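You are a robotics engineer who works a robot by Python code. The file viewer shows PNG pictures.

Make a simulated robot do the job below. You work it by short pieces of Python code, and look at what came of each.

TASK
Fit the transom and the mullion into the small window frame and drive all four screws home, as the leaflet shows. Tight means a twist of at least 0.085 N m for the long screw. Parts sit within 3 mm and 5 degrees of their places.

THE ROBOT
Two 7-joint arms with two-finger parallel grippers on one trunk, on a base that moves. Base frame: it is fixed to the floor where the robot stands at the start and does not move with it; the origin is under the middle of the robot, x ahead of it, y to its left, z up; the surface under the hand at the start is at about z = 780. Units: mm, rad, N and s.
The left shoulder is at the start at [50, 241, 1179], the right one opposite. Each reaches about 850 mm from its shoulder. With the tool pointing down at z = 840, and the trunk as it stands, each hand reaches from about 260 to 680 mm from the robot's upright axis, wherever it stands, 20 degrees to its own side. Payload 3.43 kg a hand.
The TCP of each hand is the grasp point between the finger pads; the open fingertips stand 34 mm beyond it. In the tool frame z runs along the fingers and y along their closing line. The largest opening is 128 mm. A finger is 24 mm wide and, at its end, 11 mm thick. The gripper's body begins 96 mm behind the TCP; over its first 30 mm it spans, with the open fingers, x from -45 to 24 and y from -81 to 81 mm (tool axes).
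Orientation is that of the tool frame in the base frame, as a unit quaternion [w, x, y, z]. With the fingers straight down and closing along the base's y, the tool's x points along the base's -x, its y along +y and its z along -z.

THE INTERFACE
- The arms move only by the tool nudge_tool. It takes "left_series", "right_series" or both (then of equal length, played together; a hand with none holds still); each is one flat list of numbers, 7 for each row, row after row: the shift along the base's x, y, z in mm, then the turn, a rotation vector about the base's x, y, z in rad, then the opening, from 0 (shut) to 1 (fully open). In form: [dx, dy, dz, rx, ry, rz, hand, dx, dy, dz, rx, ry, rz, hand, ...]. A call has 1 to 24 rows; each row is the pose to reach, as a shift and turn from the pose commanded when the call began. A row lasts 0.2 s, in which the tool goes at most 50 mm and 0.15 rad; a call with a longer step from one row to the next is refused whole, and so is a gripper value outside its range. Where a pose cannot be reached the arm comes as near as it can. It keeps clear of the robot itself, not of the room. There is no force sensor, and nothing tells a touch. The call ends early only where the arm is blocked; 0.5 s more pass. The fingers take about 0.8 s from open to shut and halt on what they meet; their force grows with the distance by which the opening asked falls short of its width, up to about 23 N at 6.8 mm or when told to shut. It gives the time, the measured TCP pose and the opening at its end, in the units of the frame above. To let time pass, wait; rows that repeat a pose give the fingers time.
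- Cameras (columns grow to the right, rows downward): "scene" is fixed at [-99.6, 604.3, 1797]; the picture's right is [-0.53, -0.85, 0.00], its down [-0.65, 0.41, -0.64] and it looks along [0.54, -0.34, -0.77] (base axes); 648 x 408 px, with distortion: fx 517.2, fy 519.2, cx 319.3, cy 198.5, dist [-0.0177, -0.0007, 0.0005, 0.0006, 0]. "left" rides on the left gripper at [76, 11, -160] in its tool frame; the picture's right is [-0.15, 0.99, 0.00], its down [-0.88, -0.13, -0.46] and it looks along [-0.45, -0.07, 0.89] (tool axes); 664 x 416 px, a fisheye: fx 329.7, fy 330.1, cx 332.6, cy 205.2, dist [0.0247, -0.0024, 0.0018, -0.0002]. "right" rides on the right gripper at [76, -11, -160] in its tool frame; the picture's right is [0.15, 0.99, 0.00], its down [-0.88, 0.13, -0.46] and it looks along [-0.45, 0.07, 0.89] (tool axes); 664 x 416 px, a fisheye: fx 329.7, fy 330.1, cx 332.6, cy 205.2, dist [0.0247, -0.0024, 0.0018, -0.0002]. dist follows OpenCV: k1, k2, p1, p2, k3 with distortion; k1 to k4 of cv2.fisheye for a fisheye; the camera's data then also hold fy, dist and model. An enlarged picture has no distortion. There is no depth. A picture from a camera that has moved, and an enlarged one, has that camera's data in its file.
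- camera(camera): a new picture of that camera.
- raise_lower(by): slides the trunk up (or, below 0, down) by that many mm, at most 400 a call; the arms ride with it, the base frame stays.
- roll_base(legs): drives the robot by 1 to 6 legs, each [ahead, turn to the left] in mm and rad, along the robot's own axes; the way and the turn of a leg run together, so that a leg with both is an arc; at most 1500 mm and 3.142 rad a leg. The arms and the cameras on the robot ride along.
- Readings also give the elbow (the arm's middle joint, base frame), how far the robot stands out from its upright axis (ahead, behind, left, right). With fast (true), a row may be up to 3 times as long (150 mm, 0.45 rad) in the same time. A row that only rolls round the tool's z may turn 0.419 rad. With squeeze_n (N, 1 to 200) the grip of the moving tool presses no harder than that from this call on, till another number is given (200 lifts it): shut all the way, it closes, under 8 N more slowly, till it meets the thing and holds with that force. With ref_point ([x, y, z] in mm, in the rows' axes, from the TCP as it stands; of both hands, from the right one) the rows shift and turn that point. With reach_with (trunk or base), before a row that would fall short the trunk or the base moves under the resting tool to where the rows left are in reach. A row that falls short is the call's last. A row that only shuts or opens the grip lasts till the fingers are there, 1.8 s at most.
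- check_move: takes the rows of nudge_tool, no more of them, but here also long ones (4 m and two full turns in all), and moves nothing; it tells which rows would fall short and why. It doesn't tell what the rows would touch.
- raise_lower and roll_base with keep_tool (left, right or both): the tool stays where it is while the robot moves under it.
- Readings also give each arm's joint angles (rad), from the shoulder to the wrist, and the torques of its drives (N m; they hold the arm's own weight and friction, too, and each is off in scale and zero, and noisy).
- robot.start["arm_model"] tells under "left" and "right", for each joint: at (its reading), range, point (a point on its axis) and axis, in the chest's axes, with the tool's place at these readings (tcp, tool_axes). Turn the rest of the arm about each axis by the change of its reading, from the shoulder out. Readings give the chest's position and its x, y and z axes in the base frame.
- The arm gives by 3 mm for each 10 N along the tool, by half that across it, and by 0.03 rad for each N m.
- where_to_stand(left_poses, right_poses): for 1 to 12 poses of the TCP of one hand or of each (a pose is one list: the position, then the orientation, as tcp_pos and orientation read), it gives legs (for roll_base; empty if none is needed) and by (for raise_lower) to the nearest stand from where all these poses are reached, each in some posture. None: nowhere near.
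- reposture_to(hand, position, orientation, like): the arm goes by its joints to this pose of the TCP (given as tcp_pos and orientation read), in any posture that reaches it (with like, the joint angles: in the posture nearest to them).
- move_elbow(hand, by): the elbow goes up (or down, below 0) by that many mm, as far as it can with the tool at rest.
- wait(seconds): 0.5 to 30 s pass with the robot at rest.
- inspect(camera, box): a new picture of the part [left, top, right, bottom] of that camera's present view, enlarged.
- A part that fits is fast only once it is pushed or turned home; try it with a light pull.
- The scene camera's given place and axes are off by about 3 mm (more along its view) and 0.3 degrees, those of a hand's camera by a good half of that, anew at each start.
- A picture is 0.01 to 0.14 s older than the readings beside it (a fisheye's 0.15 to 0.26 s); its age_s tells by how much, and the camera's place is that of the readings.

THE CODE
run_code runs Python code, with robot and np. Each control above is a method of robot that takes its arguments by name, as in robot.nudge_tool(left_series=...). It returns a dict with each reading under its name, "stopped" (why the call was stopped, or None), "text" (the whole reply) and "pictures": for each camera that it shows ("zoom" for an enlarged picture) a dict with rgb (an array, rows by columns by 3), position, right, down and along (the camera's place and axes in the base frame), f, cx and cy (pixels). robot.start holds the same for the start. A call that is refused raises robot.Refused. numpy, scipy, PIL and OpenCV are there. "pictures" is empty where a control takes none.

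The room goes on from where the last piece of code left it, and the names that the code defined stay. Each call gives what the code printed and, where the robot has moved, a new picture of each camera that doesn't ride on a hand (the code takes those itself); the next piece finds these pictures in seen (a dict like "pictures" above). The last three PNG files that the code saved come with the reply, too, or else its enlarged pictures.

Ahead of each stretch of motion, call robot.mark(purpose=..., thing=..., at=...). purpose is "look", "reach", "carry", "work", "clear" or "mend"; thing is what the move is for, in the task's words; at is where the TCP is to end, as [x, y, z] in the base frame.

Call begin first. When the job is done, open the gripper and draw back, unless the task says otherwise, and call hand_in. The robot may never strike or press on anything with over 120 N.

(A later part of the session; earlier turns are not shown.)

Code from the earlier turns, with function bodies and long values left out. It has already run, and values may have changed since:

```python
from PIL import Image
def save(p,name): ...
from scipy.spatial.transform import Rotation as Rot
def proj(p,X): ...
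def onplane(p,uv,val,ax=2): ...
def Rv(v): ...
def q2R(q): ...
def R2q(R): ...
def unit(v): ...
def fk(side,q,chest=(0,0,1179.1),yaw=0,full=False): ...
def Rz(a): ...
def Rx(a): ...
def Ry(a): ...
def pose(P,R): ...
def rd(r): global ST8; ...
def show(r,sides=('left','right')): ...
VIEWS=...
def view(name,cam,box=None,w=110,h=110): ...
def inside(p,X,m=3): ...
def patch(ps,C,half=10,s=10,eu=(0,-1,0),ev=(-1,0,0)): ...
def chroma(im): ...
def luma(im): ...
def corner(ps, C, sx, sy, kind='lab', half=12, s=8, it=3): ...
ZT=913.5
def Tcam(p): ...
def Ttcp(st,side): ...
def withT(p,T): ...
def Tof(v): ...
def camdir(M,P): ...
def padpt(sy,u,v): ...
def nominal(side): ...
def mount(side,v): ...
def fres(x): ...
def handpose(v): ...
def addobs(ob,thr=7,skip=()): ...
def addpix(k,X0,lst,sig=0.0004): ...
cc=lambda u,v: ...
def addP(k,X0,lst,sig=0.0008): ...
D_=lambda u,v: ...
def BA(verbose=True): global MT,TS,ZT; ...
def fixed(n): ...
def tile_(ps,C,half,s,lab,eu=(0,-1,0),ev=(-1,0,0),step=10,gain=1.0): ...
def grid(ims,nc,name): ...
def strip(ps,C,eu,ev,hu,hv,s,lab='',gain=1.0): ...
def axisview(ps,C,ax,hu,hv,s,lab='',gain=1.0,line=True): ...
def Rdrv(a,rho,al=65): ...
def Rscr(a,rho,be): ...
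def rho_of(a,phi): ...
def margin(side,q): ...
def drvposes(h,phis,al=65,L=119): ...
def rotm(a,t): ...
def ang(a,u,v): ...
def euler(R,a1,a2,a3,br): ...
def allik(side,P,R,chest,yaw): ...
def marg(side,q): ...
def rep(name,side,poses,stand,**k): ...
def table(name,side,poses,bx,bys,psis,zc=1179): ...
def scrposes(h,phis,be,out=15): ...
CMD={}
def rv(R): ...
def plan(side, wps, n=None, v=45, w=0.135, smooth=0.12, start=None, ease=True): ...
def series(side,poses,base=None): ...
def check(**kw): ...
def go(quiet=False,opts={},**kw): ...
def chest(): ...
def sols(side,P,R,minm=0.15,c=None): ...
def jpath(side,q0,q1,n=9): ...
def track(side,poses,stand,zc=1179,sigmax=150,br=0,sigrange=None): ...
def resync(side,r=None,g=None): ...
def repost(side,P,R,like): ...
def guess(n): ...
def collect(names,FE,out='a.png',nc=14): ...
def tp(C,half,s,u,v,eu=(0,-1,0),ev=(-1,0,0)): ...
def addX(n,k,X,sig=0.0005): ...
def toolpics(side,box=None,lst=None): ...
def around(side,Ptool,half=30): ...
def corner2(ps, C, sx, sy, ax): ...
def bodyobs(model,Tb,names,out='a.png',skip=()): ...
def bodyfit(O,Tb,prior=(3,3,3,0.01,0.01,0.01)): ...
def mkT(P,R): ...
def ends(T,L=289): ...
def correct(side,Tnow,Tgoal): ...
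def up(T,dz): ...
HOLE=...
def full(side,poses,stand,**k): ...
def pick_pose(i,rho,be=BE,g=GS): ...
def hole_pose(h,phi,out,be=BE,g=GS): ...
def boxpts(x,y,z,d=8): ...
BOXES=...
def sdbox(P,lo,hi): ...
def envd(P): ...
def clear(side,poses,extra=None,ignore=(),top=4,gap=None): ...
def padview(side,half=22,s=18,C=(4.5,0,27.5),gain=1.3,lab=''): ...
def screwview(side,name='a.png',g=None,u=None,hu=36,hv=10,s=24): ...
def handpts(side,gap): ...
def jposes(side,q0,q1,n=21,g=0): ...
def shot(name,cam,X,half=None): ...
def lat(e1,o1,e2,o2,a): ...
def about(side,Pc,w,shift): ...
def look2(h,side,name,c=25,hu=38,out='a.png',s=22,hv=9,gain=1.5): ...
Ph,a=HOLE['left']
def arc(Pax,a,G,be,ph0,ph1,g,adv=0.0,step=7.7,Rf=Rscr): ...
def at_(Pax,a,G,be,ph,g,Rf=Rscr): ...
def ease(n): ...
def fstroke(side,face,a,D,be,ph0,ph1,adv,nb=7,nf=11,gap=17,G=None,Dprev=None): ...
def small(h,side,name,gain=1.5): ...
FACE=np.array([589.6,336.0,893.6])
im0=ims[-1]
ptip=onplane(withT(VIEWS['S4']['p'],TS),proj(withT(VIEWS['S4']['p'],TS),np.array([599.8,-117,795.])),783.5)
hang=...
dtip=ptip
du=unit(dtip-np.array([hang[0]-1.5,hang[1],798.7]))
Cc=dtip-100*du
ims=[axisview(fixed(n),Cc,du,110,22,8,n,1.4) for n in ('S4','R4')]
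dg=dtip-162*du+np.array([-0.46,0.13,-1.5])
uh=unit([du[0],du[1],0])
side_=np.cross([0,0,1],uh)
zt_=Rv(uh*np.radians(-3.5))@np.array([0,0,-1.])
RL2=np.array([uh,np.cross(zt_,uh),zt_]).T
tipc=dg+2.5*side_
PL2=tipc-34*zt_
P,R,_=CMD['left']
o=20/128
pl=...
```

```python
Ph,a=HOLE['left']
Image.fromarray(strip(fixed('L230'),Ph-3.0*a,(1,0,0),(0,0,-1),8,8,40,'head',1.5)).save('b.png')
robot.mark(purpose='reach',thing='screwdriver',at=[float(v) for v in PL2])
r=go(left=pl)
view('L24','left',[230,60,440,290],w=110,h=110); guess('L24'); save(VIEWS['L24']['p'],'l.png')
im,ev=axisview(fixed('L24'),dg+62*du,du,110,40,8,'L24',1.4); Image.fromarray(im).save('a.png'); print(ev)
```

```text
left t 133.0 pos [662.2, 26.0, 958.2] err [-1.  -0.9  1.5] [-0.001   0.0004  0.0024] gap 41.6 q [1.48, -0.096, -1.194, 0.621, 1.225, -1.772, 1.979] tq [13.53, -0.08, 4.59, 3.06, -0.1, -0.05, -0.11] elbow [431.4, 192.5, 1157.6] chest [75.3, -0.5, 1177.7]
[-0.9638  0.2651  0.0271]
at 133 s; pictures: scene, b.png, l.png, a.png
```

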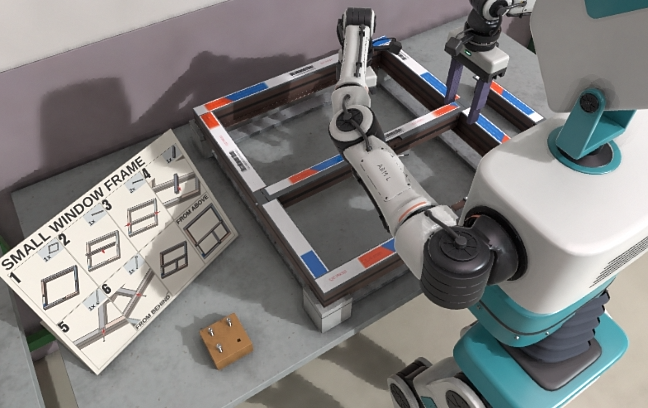

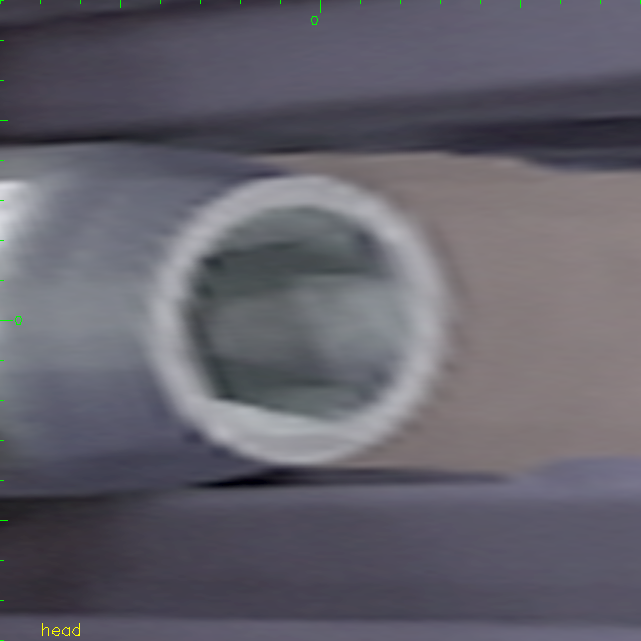

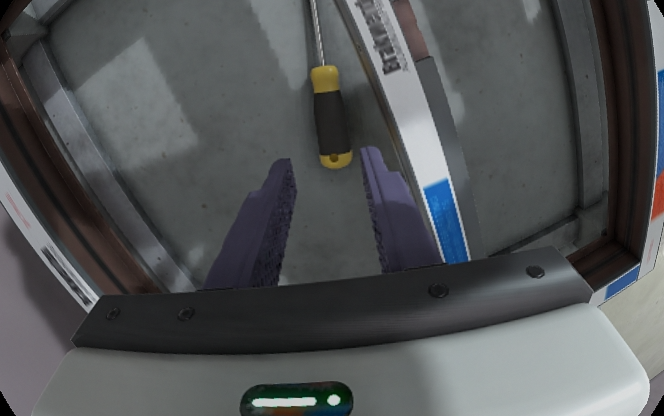

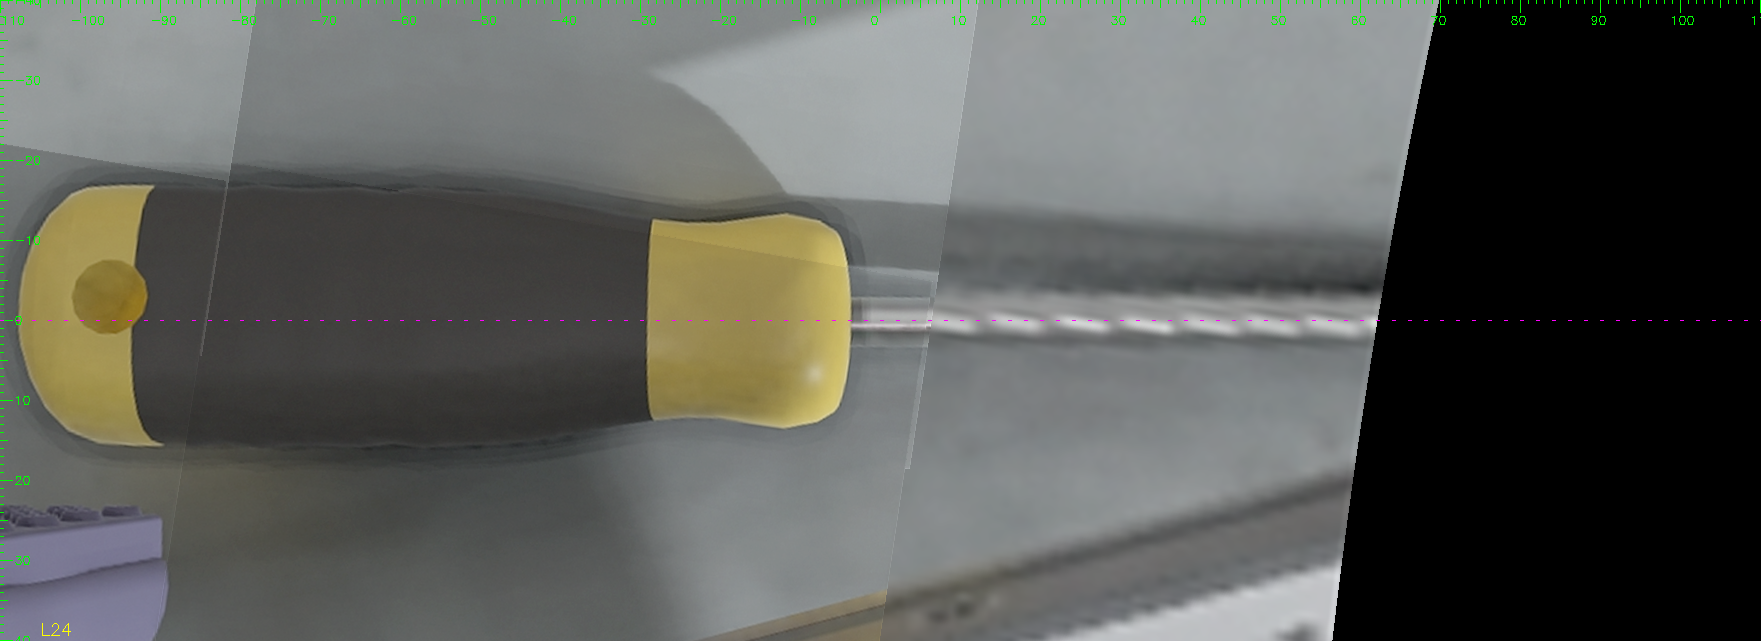

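```python
pl=plan('left',[(PL2+[0.3,0,0],RL2,43/128)],n=6)
r=go(left=pl)
G2=np.array([0,0,22.]); al=np.radians(85.5); U2=np.array([np.sin(al),0,np.cos(al)])
def drvview(name='a.png',lab='',G=None,U=None):
    G=G2 if G is None else G; U=U2 if U is None else U
    ps=toolpics('left',lst=[around('left',G+k*U,50) for k in (-25,20,60,95)])
    im,ev=axisview(ps,G+30*U,U,80,28,10,lab,1.5); Image.fromarray(im).save(name); return ps
ps=drvview(); save(robot.camera(camera='left')['pictures']['left'],'l.png')
```

```text
left t 134.7 pos [655.5, 29.4, 816.4] err [ 0.2  0.2 -0.5] [-0.0008  0.0032 -0.0004] gap 42.4 q [1.258, -0.127, -1.262, 0.518, 1.141, -1.527, 1.92] tq [13.3, -0.88, 3.53, 3.51, -0.06, -0.24, -0.11] elbow [419.6, 180.9, 1095.2] chest [75.5, 0.6, 1180.0]
at 135 s; pictures: scene, a.png, l.png
```

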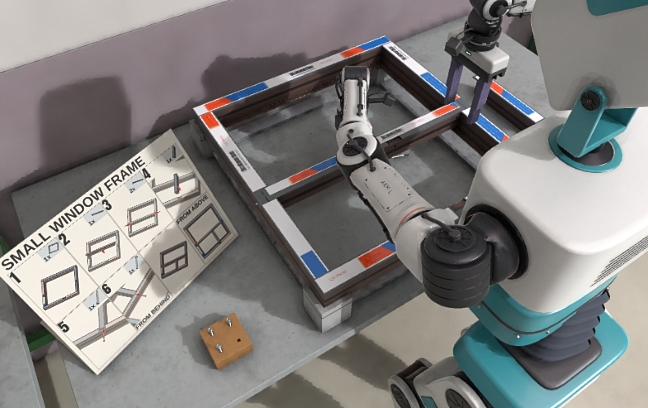

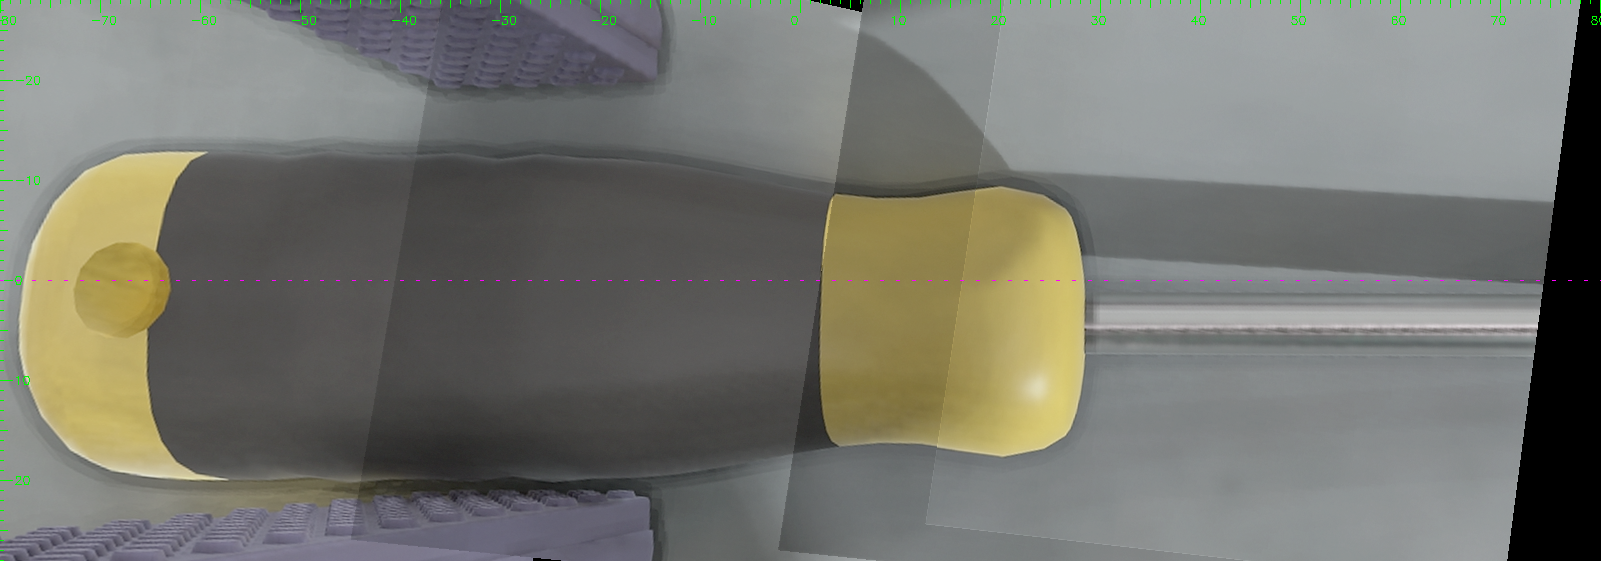

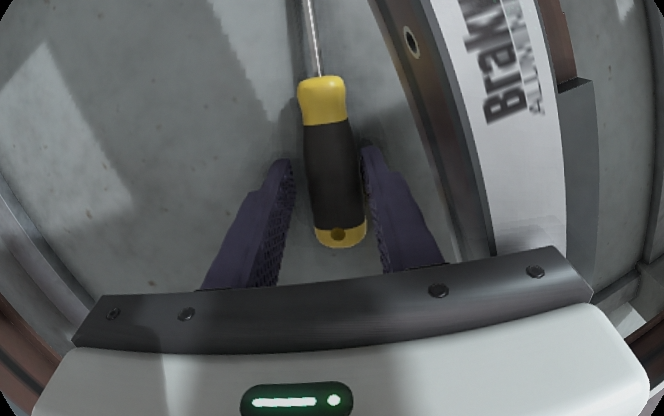

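```python
P,R,g=CMD['left']
robot.mark(purpose='carry',thing='screwdriver',at=[585,505,915])
r=go(left=[(P,R,0)]+[(P+[0.06*h,0,h],R,0) for h in (3,10,20,30)])
ps=drvview(); save(robot.camera(camera='left')['pictures']['left'],'l.png')
```

```text
left t 136.7 pos [658.0, 28.6, 848.8] err [ 0.9 -0.6  1.9] [-0.0008  0.0032 -0.0004] gap 33.0 q [1.297, -0.105, -1.237, 0.579, 1.147, -1.592, 1.948] tq [13.63, -1.48, 4.17, 3.05, 0.02, -0.13, -0.18] elbow [421.2, 189.9, 1104.5] chest [75.6, 0.6, 1180.0]
at 137 s; pictures: scene, a.png, l.png
```

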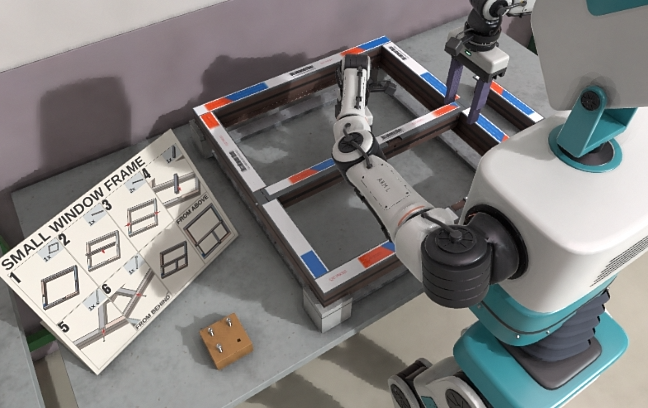

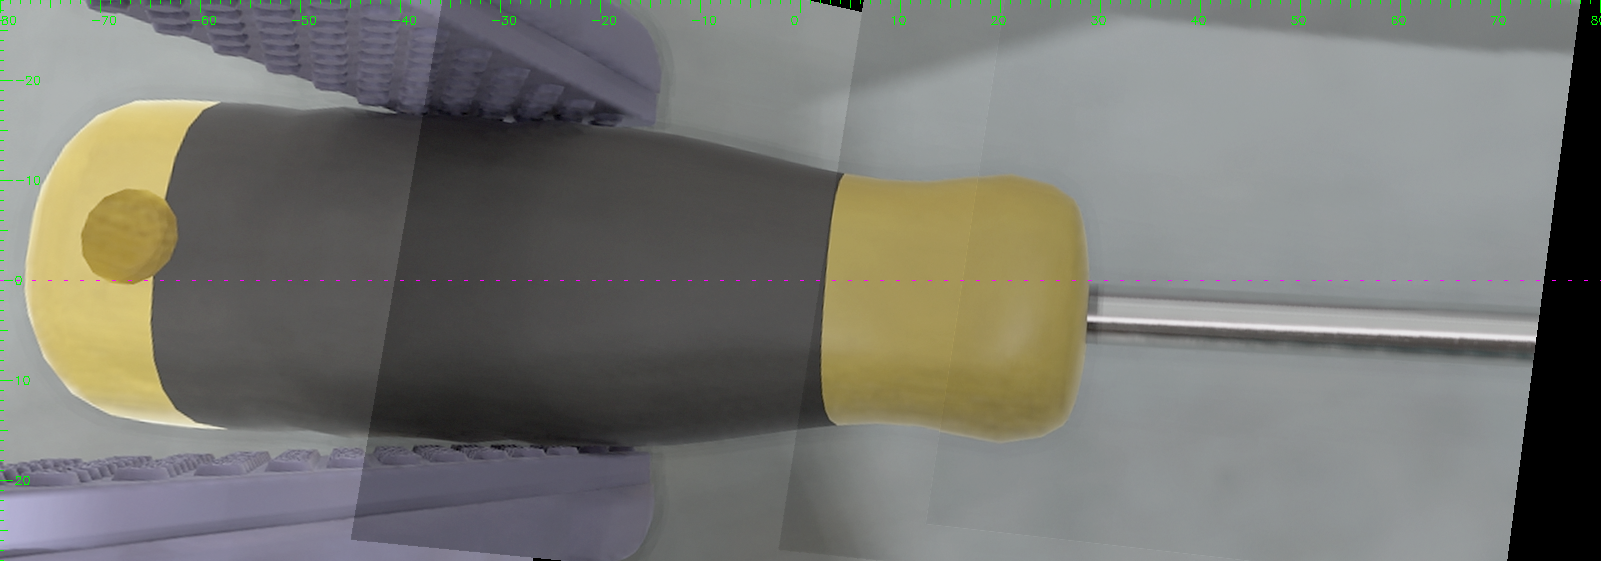

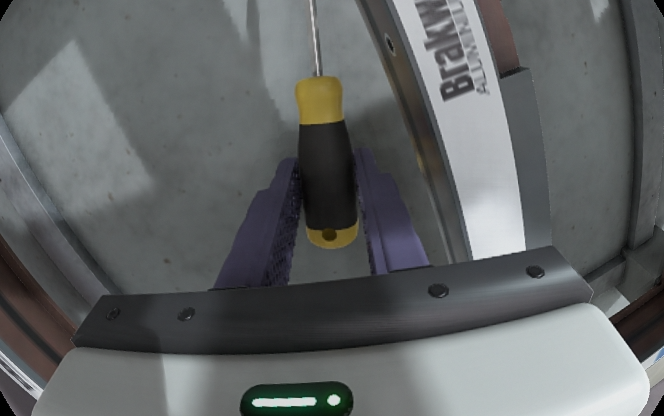

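```python
im,ev=axisview(ps,G2+30*U2,U2,80,28,10); print(ev)
Ud=unit(U2+0.053*ev); Td=G2+160*Ud
def mrot(u,v):
    c=np.cross(u,v); return Rv(c/max(np.linalg.norm(c),1e-9)*np.arctan2(np.linalg.norm(c),np.dot(u,v)))
def dpose(tip,d,phi,a=None):
    d=unit(d); R=Rscr(d,rho_of(d,phi),85.5)@mrot(U2,Ud).T; return (np.array(tip)-R@Td,R,0)
def DX(): return {'shaft':(np.array([Td-k*Ud for k in range(4,101,8)]),3),'collar':(np.array([Td-k*Ud for k in (112,124,136)]),14),'handle':(np.array([Td-k*Ud for k in (150,160,170,180,188)]),17)}
HOLE['left']=(np.array([589.6,337.6,893.4]),a); Ph,a=HOLE['left']
for tilt in (0,3,5):
    d=unit(a+np.tan(np.radians(tilt))*np.array([0.85,0,-0.53]))
    for ph in (-10,0,10,85,95): print(tilt,ph,end=' '); clear('left',[dpose(Ph-12*a,d,ph)],DX(),gap=33,top=3,ignore=('railL',))
```

```text
[-0.0057  0.9974  0.072 ]
0 -10 [((-1.6, 0), ('finger', 'leaflet')), ((4.3, 0), ('body', 'leaflet')), ((4.6, 0), ('handle', 'leaflet'))]
0 0 [((-1.5, 0), ('finger', 'leaflet')), ((4.6, 0), ('handle', 'leaflet')), ((24.2, 0), ('collar', 'leaflet'))]
0 10 [((-0.6, 0), ('finger', 'leaflet')), ((4.6, 0), ('handle', 'leaflet')), ((24.2, 0), ('collar', 'leaflet'))]
0 85 [((4.5, 0), ('finger', 'leaflet')), ((4.6, 0), ('handle', 'leaflet')), ((10.3, 0), ('body', 'scr1'))]
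0 95 [((-10.9, 0), ('wrist', 'scr2')), ((0.6, 0), ('neck', 'scr1')), ((1.7, 0), ('finger', 'leaflet'))]
3 -10 [((6.5, 0), ('finger', 'leaflet')), ((13.8, 0), ('body', 'leaflet')), ((14.0, 0), ('handle', 'leaflet'))]
3 0 [((6.7, 0), ('finger', 'leaflet')), ((14.0, 0), ('handle', 'leaflet')), ((31.0, 0), ('collar', 'leaflet'))]
3 10 [((7.6, 0), ('finger', 'leaflet')), ((14.0, 0), ('handle', 'leaflet')), ((31.0, 0), ('collar', 'leaflet'))]
3 85 [((10.0, 0), ('body', 'scr1')), ((11.4, 0), ('body', 'scr3')), ((12.6, 0), ('finger', 'leaflet'))]
3 95 [((1.4, 0), ('wrist', 'scr2')), ((2.4, 0), ('body', 'block')), ((4.1, 0), ('neck', 'scr1'))]
5 -10 [((12.1, 0), ('finger', 'leaflet')), ((20.2, 0), ('body', 'leaflet')), ((20.4, 0), ('handle', 'leaflet'))]
5 0 [((12.2, 0), ('finger', 'leaflet')), ((20.4, 0), ('handle', 'leaflet')), ((35.6, 0), ('collar', 'leaflet'))]
5 10 [((13.2, 0), ('finger', 'leaflet')), ((20.4, 0), ('handle', 'leaflet')), ((35.6, 0), ('collar', 'leaflet'))]
5 85 [((12.9, 0), ('body', 'scr1')), ((16.9, 0), ('body', 'scr3')), ((18.2, 0), ('finger', 'leaflet'))]
5 95 [((6.0, 0), ('body', 'block')), ((7.3, 0), ('body', 'scr1')), ((7.7, 0), ('neck', 'scr1'))]
at 137 s; pictures: none, as the robot has not moved
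```

```python
dL=unit(a+np.tan(np.radians(3.5))*np.array([0.85,0,-0.53]))
P,R,_=CMD['left']; Pe,Re,_=dpose(Ph-14*a,dL,0); Rm=Rz(17)@R
pl=plan('left',[(P+[3,4,25],Rz(14)@R,0),(P+[2,15,125],Rm,0),(Pe+[5,-110,65],Re,0),(Pe+[-4,6,55],Re,0),(Pe,Re,0)],n=20,smooth=0.04)
clear('left',pl,{**DX(),'tip':(np.array([Td]),1)},gap=33,top=6)
check(left=pl+[dpose(Ph-2*a,dL,ph) for ph in (-8,40,85,-8)])
```

```text
[((7.4, 19), ('finger', 'leaflet')), ((12.3, 0), ('finger', 'transom')), ((12.8, 19), ('tip', 'railL')), ((14.8, 19), ('shaft', 'railL')), ((15.0, 19), ('handle', 'leaflet')), ((29.1, 1), ('collar', 'transom'))]
left hand would fall short: row 23, 24 (row 23: joint 3, 7 at its end (1 is at the shoulder); short by 8.0 mm and 0.349 rad; another posture of the arm reaches the last pose; with reach_with the robot looks for a place from which the rows are in reach)
at 137 s; pictures: scene
```

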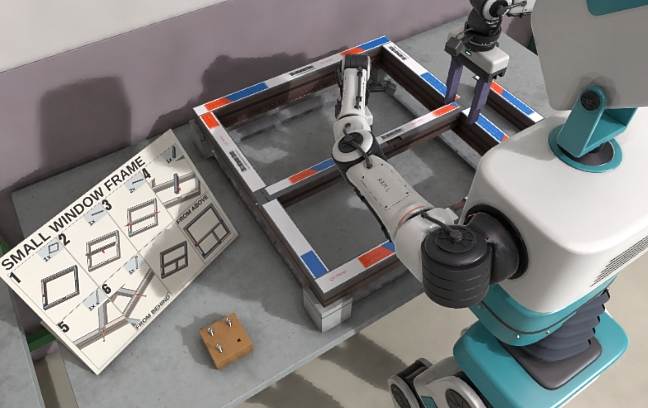

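```python
r=go(left=pl)
ps=drvview('b.png')
def sdrv(h,name,c=50,hu=62,s=14,hv=9,out='a.png',gain=1.4):
    Ph,a=HOLE[h]; pss=shot(name,'scene',[Ph-80*a,Ph-25*a] if c>20 else [Ph-c*a]); im,e=axisview(pss,Ph-c*a,a,hu,hv,s,name,gain); Image.fromarray(im).save(out); return e
e2=sdrv('left','S25'); print(e2)
def hand_now(side):
    p=robot.camera(camera=side)['pictures'][side]; H=handpose(dict(cam=side,st=ST8,p=p))
    Pf,Rf=fk(side,ST8[side+'_joint angles'],(0,0,0)); C=np.array(ST8['chest axes']).T; Pf=C@Pf+ST8['chest position']
    H[:3,3]=(2*H[:3,3]+Pf)/3; H[:3,:3]=Rot.from_matrix([H[:3,:3],H[:3,:3],C@Rf]).mean().as_matrix(); return H
H=hand_now('left'); print('tip',H[:3,:3]@Td+H[:3,3],'dir',H[:3,:3]@Ud,'cmd',Ph-14*a,dL)
```

```text
left t 141.0 pos [582.3, 512.0, 920.1] err [ 1.4 -0.4 -0.4] [ 0.0016  0.0042 -0.0041] gap 33.0 q [1.265, 1.082, -1.147, 1.127, 1.424, -1.644, 1.686] tq [9.79, 3.25, 7.23, 2.19, 0.08, 0.06, -0.1] elbow [281.8, 505.2, 1137.6] chest [76.0, 0.3, 1177.0]
[-0.7934 -0.001  -0.6087]
tip [590.8452 351.9711 891.6137] dir [ 0.0508 -0.9981 -0.0346] cmd [589.5832 351.6    893.4   ] [ 0.0531 -0.9981 -0.0324]
at 141 s; pictures: scene, b.png, a.png
```

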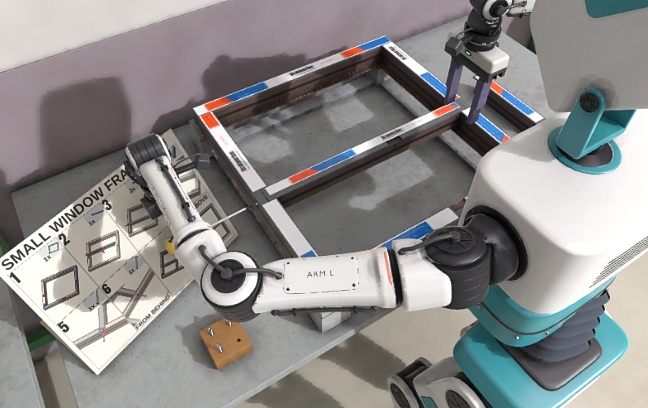

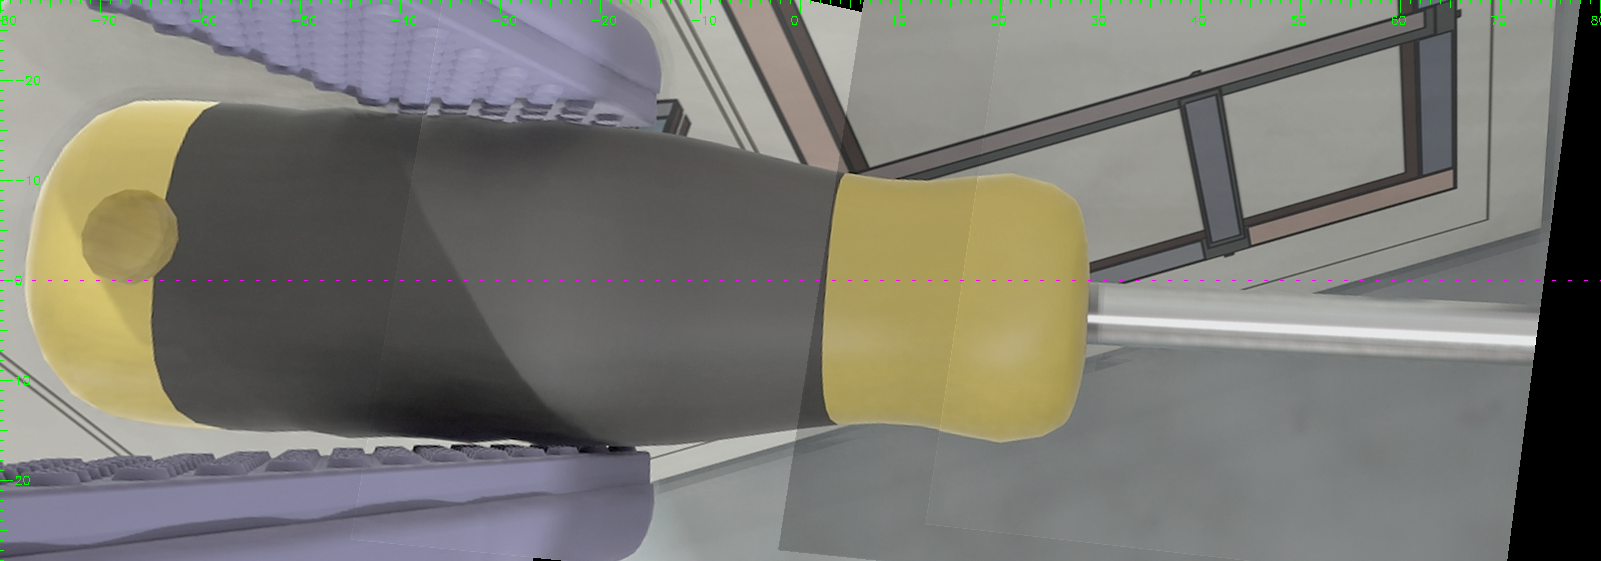

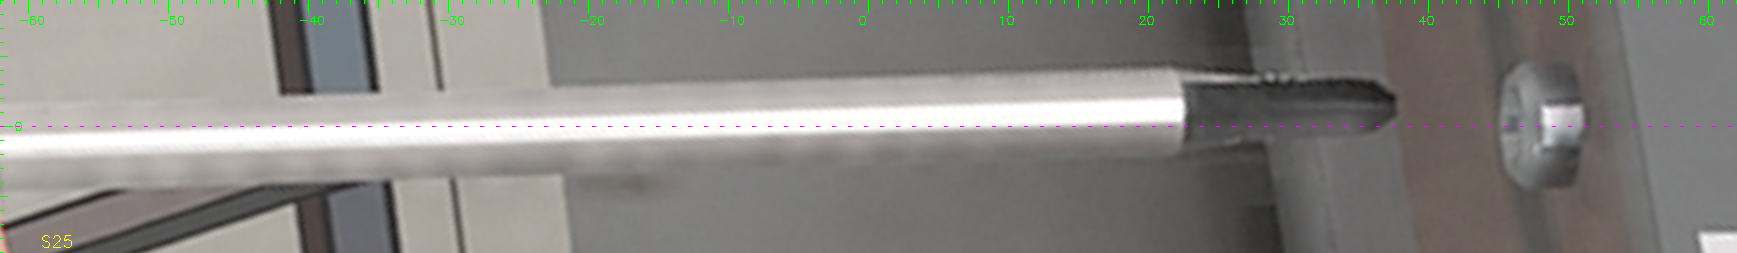

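```python
Hk=H.copy()
tipw=np.array([590.85,349.9,894.25]); Td_old=Td.copy()
Td=Hk[:3,:3].T@(tipw-Hk[:3,3]); Ud=unit(Td-G2); print(Td_old,Td,Ud)
for ph in (55,62,70,76,82):
    seq=[dpose(Ph-3*a,dL,p_) for p_ in list(np.linspace(-10,ph,10))+list(np.linspace(ph,-10,10))[1:]]; print(ph,end=' '); check(left=seq)
```

```text
[159.2352   8.446   35.1457] [161.4188   8.6613  32.6109] [0.9964 0.0535 0.0655]
55 every row is in reach
62 every row is in reach
70 every row is in reach
76 every row is in reach
82 every row is in reach
at 141 s; pictures: scene
```

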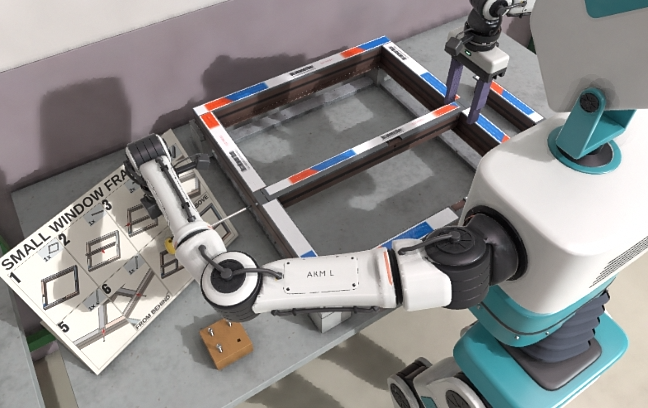

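```python
def tiperr():
    H=hand_now('left'); return (H[:3,:3]@Td+H[:3,3])-(CMD['left'][1]@Td+CMD['left'][0])
E=tiperr(); print(E); OFF=-0.6*E
robot.mark(purpose='work',thing='long screw (tighten with the screwdriver)',at=[582,500,916])
r=go(left=[dpose(Ph-k*a+OFF,dL,ph) for k,ph in ((9,-4),(5.5,-8),(3.2,-8))])
e2=sdrv('left','S26',c=10,hu=18,s=40,hv=7); H=hand_now('left'); print('tip',H[:3,:3]@Td+H[:3,3]-Ph)
```

```text
[ 1.268   0.3657 -1.7906]
left t 141.7 pos [584.3, 503.7, 920.6] err [ 1.1  0.5 -0.9] [ 0.0014  0.006  -0.0029] gap 33.0 q [1.337, 0.946, -1.208, 0.937, 1.395, -1.768, 1.648] tq [11.44, 1.78, 5.92, 1.57, -0.04, -0.39, -0.16] elbow [317.9, 482.5, 1142.0] chest [75.7, -1.0, 1180.5]
tip [-0.4002  3.4682 -0.2779]
at 142 s; pictures: scene, a.png
```

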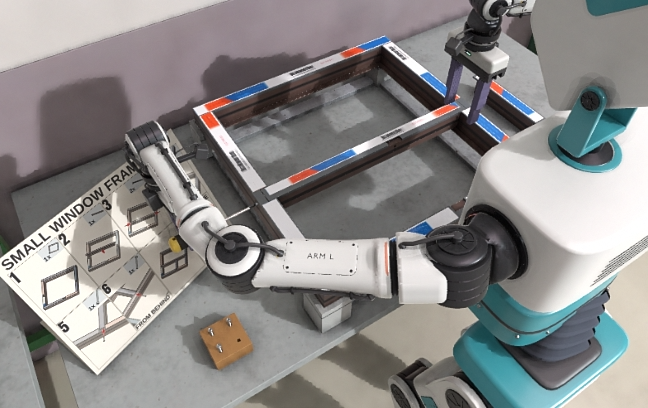

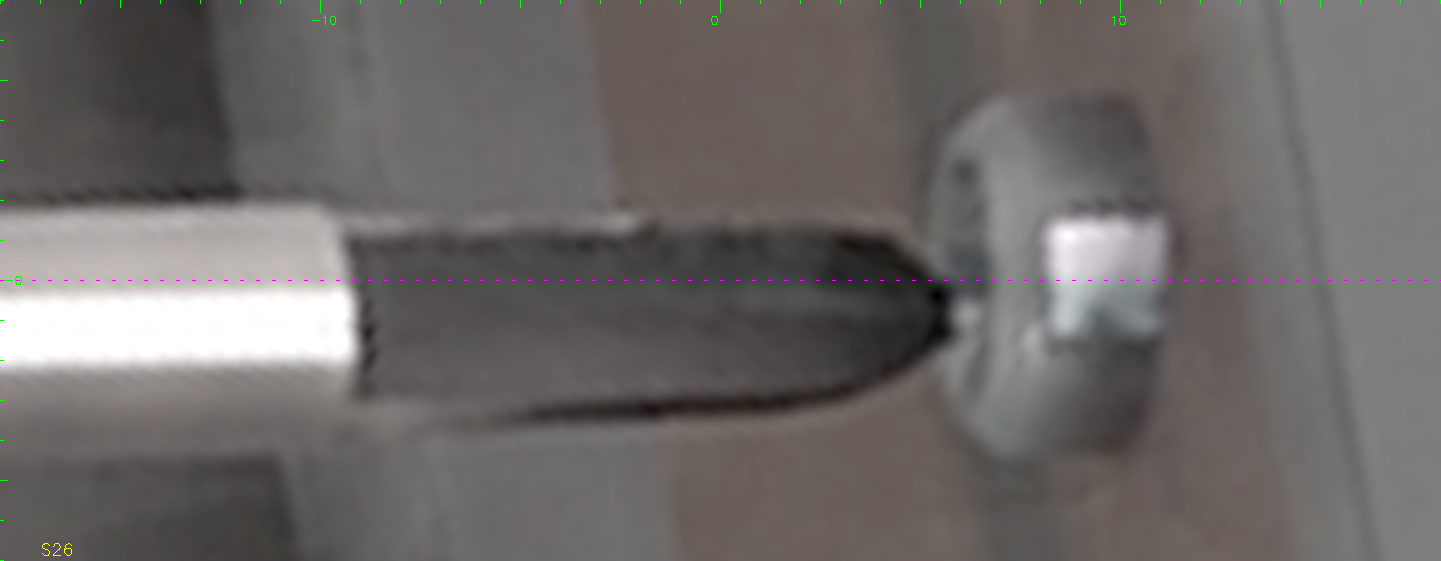

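```python
OFF=OFF-0.8*e2
r=go(left=[dpose(Ph-k*a+OFF,dL,-8) for k in (3.6,1.5,-1.0)])
e2=sdrv('left','S27',c=10,hu=18,s=40,hv=7); H=hand_now('left'); print('tip',H[:3,:3]@Td+H[:3,3]-Ph)
```

```text
left t 142.6 pos [583.6, 500.2, 921.9] err [-0.2  1.2 -0.1] [0.0063 0.005  0.0053] gap 32.9 q [1.333, 0.953, -1.204, 0.963, 1.393, -1.77, 1.672] tq [10.43, 0.84, 6.79, 3.35, 0.86, -0.58, -0.22] elbow [319.9, 482.5, 1140.8] chest [74.5, 0.2, 1180.1]
tip [-0.3988  0.7954  0.0033]
at 143 s; pictures: scene, a.png
```

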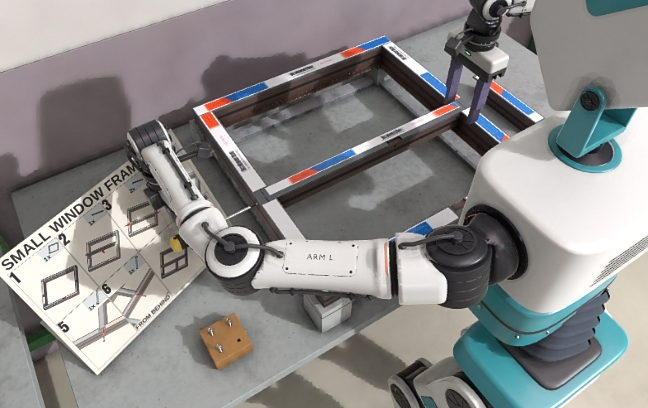

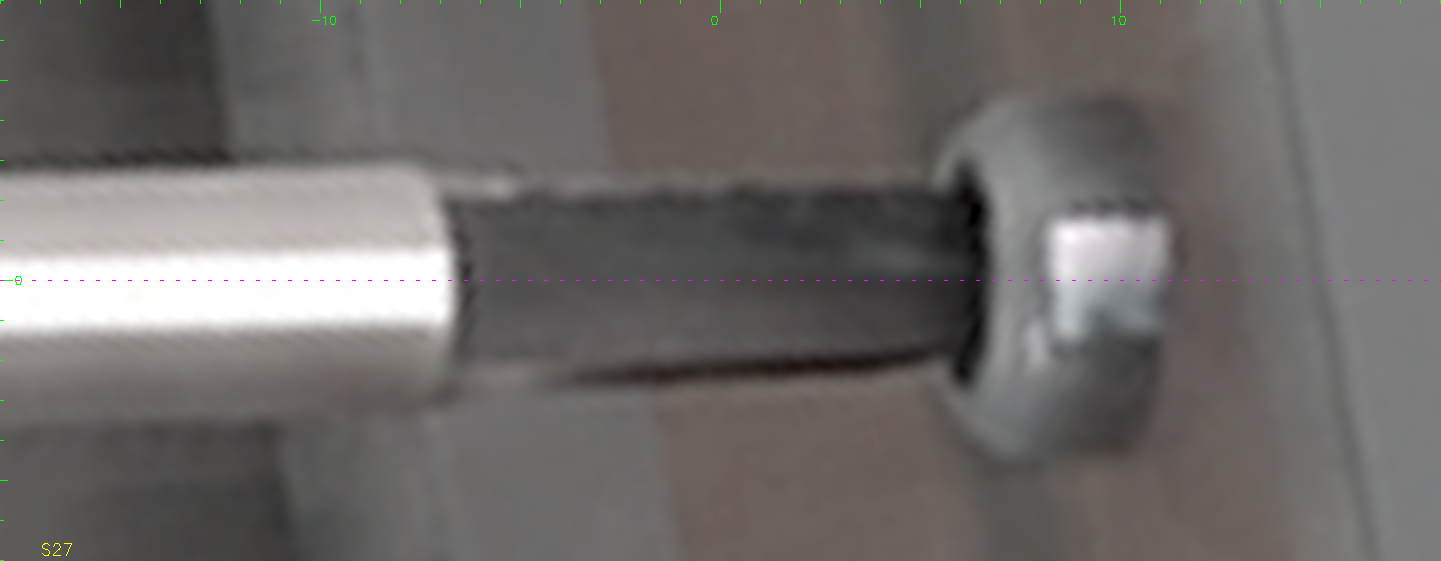

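```python
pl=[dpose(Ph+3.0*a+OFF,dL,-8),dpose(Ph+4.0*a+OFF,dL,-8)]+[dpose(Ph+4.0*a+OFF,dL,ph) for ph in np.linspace(-8,37,8)[1:]]
r=go(left=pl)
e2=sdrv('left','S28',c=10,hu=18,s=40,hv=7); H=hand_now('left'); print('tip',H[:3,:3]@Td+H[:3,3]-Ph); ps=drvview('b.png')
```

```text
left t 144.8 pos [567.9, 499.7, 918.2] err [0.3 4.5 0.5] [0.0095 0.0014 0.0085] gap 32.8 q [0.92, 1.597, -1.173, 1.84, 1.274, -0.705, 2.037] tq [5.67, 3.26, 8.89, 4.64, 0.74, 2.2, -0.07] elbow [138.5, 549.7, 1180.0] chest [74.5, 0.2, 1180.1]
tip [ 0.4024  0.3238 -0.6765]
at 145 s; pictures: scene, a.png, b.png
```

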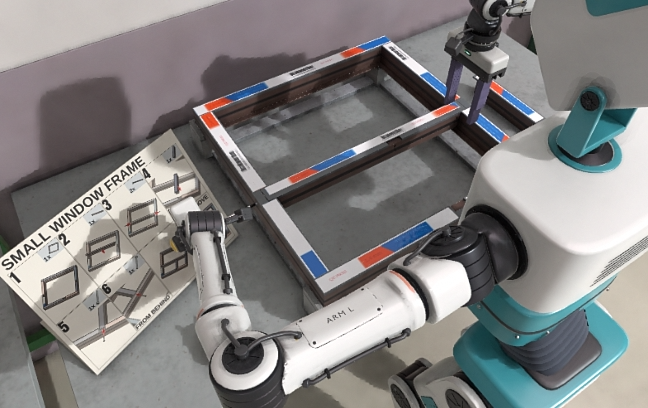

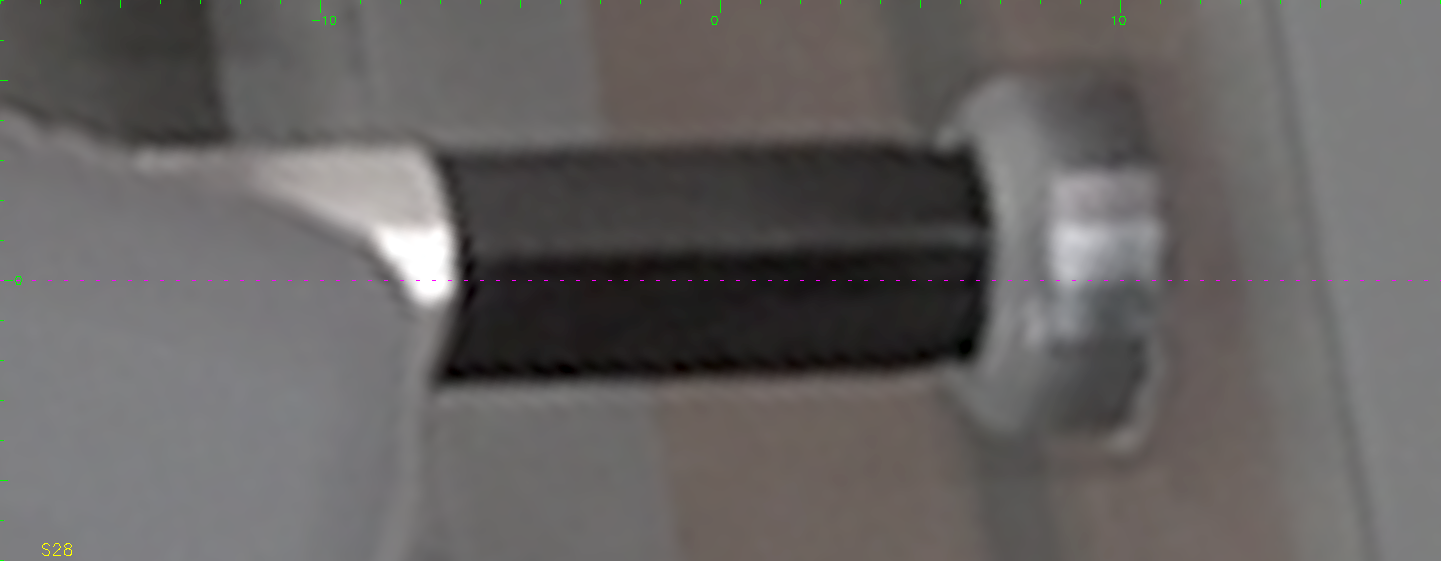

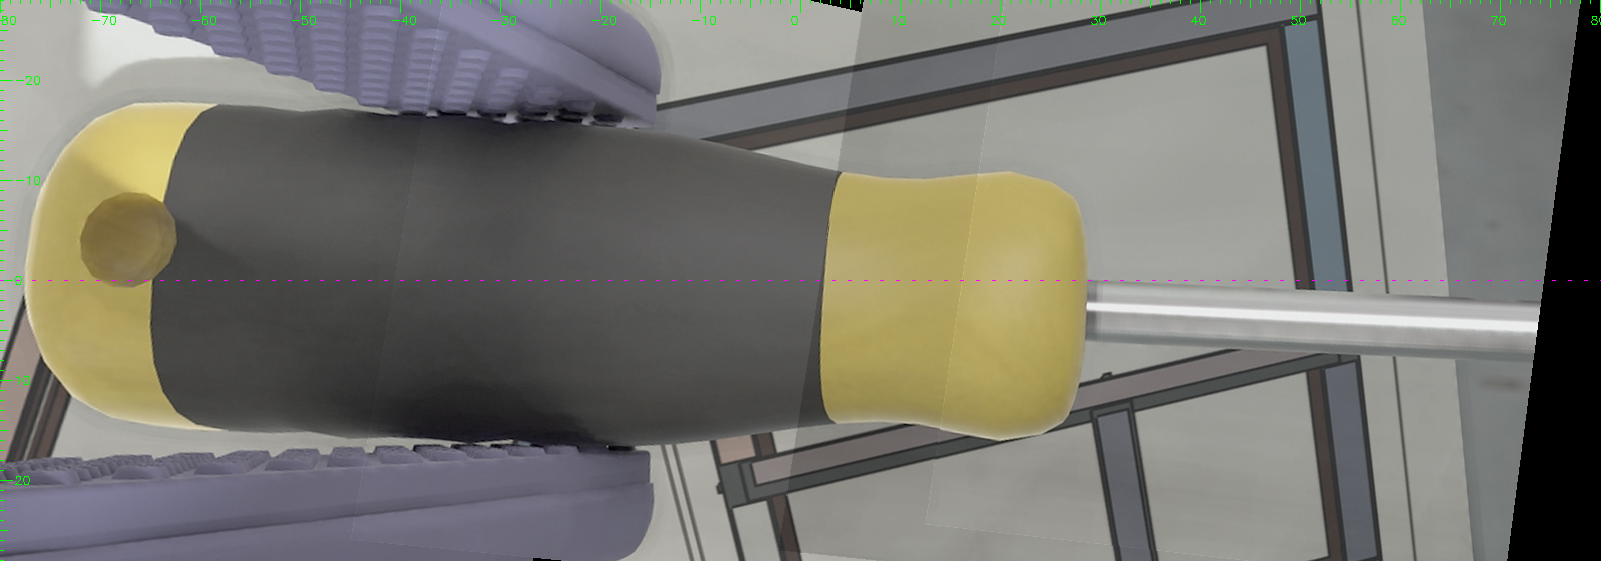

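```python
pl=[dpose(Ph+4.0*a+OFF,dL,ph) for ph in np.linspace(37,80,8)[1:]]
check(left=pl+[dpose(Ph-7*a+OFF,dL,ph) for ph in np.linspace(80,-10,10)])
r=go(left=pl)
e2=sdrv('left','S29',c=10,hu=18,s=40,hv=7); H=hand_now('left'); print('tip',H[:3,:3]@Td+H[:3,3]-Ph); ps=drvview('b.png')
grid([tile_(shot('S29b','scene',[589,312,ZT]),[589,312,ZT],30,10,'S left',gain=1.3),tile_(shot('S29c','scene',[589,-255,ZT]),[589,-255,ZT],30,10,'S right',gain=1.3)],2,'c.png')
```

```text
left hand would fall short: row 5, 6, 7, 8, 9 (row 5: joint 3, 7 at its end (1 is at the shoulder); short by 2.0 mm and 0.052 rad; another posture of the arm reaches the last pose; with reach_with the robot looks for a place from which the rows are in reach)
left t 146.8 pos [561.7, 499.2, 908.9] err [2.5 4.  4.9] [-0.0052  0.2755  0.0132] gap 32.5 q [2.079, 1.813, -2.552, 1.937, -0.045, -0.23, 3.025] tq [3.95, -5.9, 8.69, 6.85, 0.02, 2.66, 0.17] elbow [75.4, 543.5, 1135.7] chest [76.2, 0.1, 1180.1]
tip [ 0.7278 -0.4184 -1.1496]
at 147 s; pictures: scene, a.png, b.png, c.png
```

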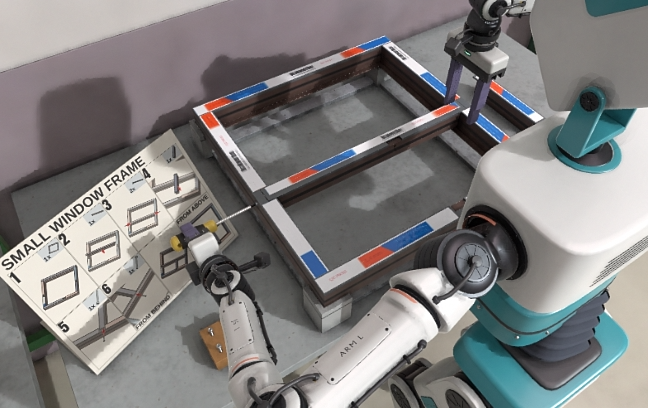

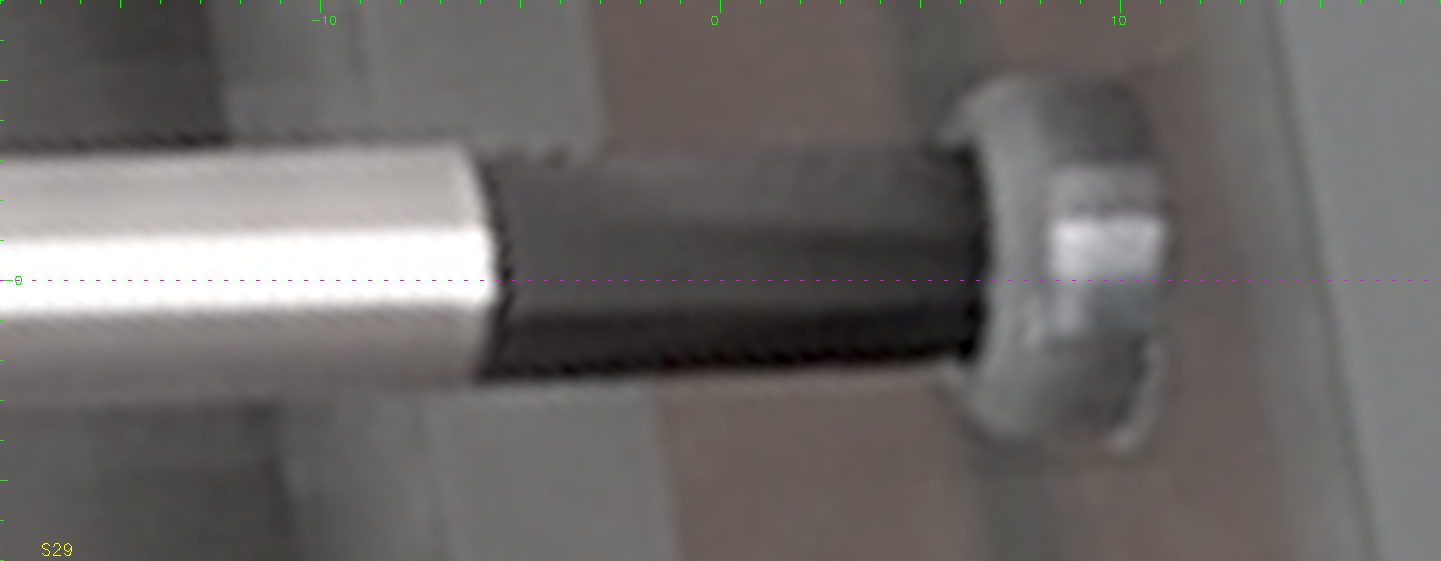

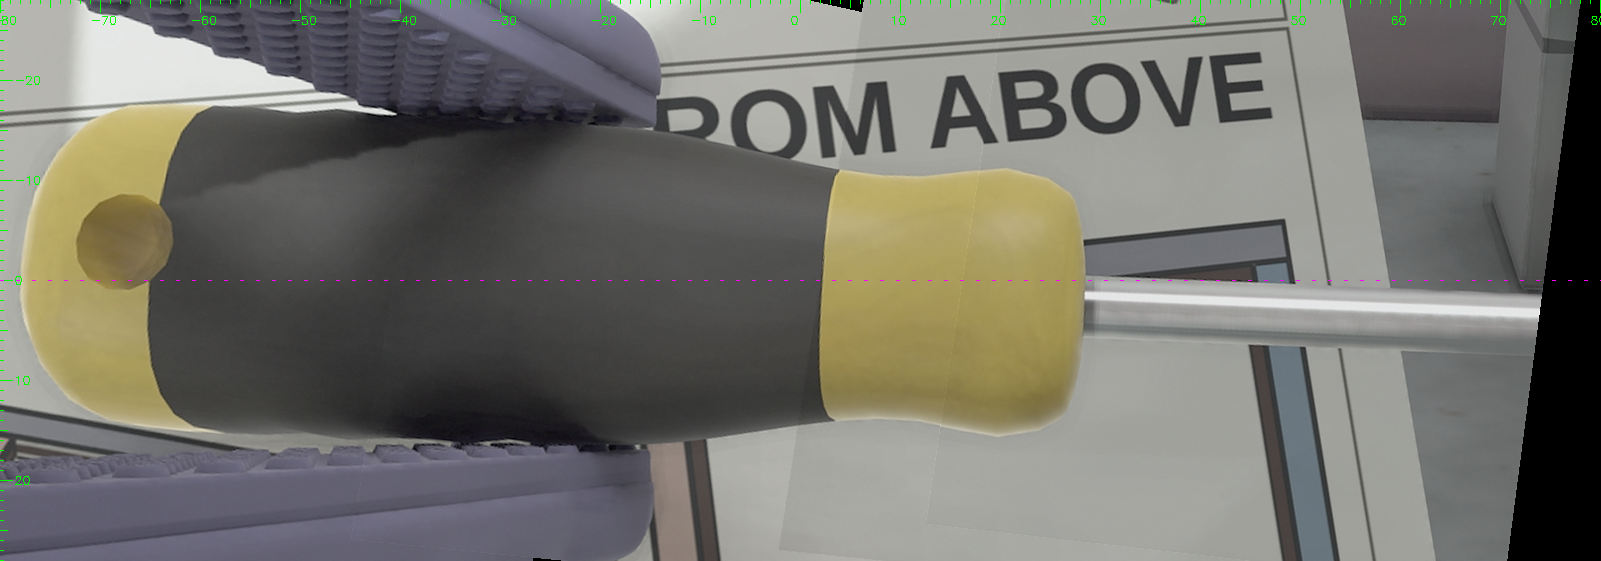

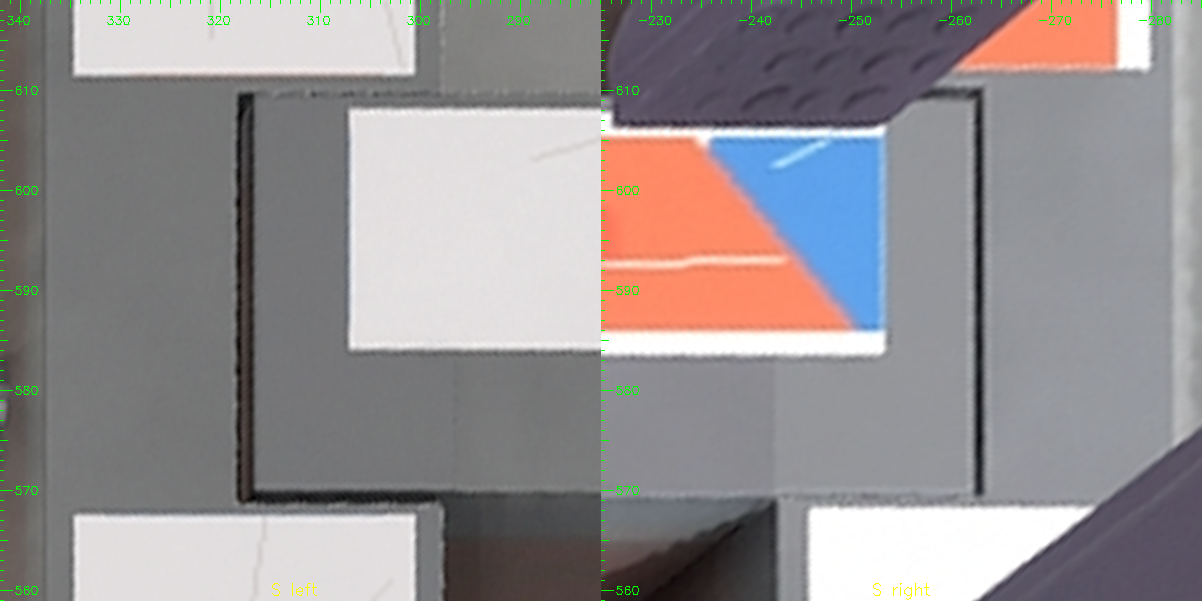

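```python
print(r['text'])
_go=go
def go(quiet=False,opts={},force=False,**kw):
    n=max(len(p) for p in kw.values()); kw2={s:list(p)+[p[-1]]*(n-len(p)) for s,p in kw.items()}
    if n<=24 and not force:
        c=robot.check_move(**{s+'_series':series(s,p) for s,p in kw2.items()})
        if 'every row is in reach' not in c['text']: print('NOT RUN:',c['text']); raise SystemExit
    r=_go(quiet=quiet,opts=opts,**kw)
    extra=[l for l in r['text'].split('\n') if l.split(':')[0] not in r or l.startswith('stopped')]
    if extra: print('!!',extra)
    return r
```

```text
t: 146.8
left_tcp_pos: [561.7, 499.2, 908.9]
left_orientation: [-0.37, 0.611, -0.586, 0.383]
left_finger_gap: 32.5
left_joint angles: [2.079, 1.813, -2.552, 1.937, -0.045, -0.23, 3.025]
left_joint torques: [3.95, -5.9, 8.69, 6.85, 0.02, 2.66, 0.17]
left_elbow: [75.4, 543.5, 1135.7]
left hand out of reach, approached as far as the arm can: row 5 (row 5: joint 3, 7 at its end (1 is at the shoulder); short by 2.0 mm and 0.052 rad)
right_tcp_pos: [479.9, -129.0, 1059.7]
right_orientation: [0.001, 0.708, 0.706, -0.001]
right_finger_gap: 63.9
right_joint angles: [1.948, 0.632, -1.646, 1.89, -1.236, 1.618, -0.309]
right_joint torques: [12.78, 0.07, 7.57, -1.91, 0.07, -0.08, 0.09]
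right_elbow: [369.3, -409.0, 1274.7]
left joints allow a turn about the tool's z of: [6.283, 0.0]
trunk travel left (down, up): [-350.0, 51.0]
robot x, y, heading: [75.5, 3.6, -0.002]
stands out: [528.0, 280.0, 606.0, 466.0]
chest position: [76.2, 0.1, 1180.1]
chest axes: [[1.0, 0.0003, -0.0003], [-0.0003, 1.0, -0.0008], [0.0003, 0.0008, 1.0]]
at 147 s; pictures: none, as the robot has not moved
```

```python
print(robot.check_move(left_series=[0,0,0,0,0,0,0])['text'])
for da in (0.02,0.04,0.06):
    print(da,robot.check_move(left_series=[0,0,0]+list(dL*da)+[0])['text'])
```

```text
every row is in reach
0.02 every row is in reach
0.04 every row is in reach
0.06 left hand would fall short: row 1 (row 1: joint 3, 7 at its end (1 is at the shoulder); short by 1.0 mm and 0.052 rad; another posture of the arm reaches the last pose; with reach_with the robot looks for a place from which the rows are in reach)
at 147 s; pictures: scene
```

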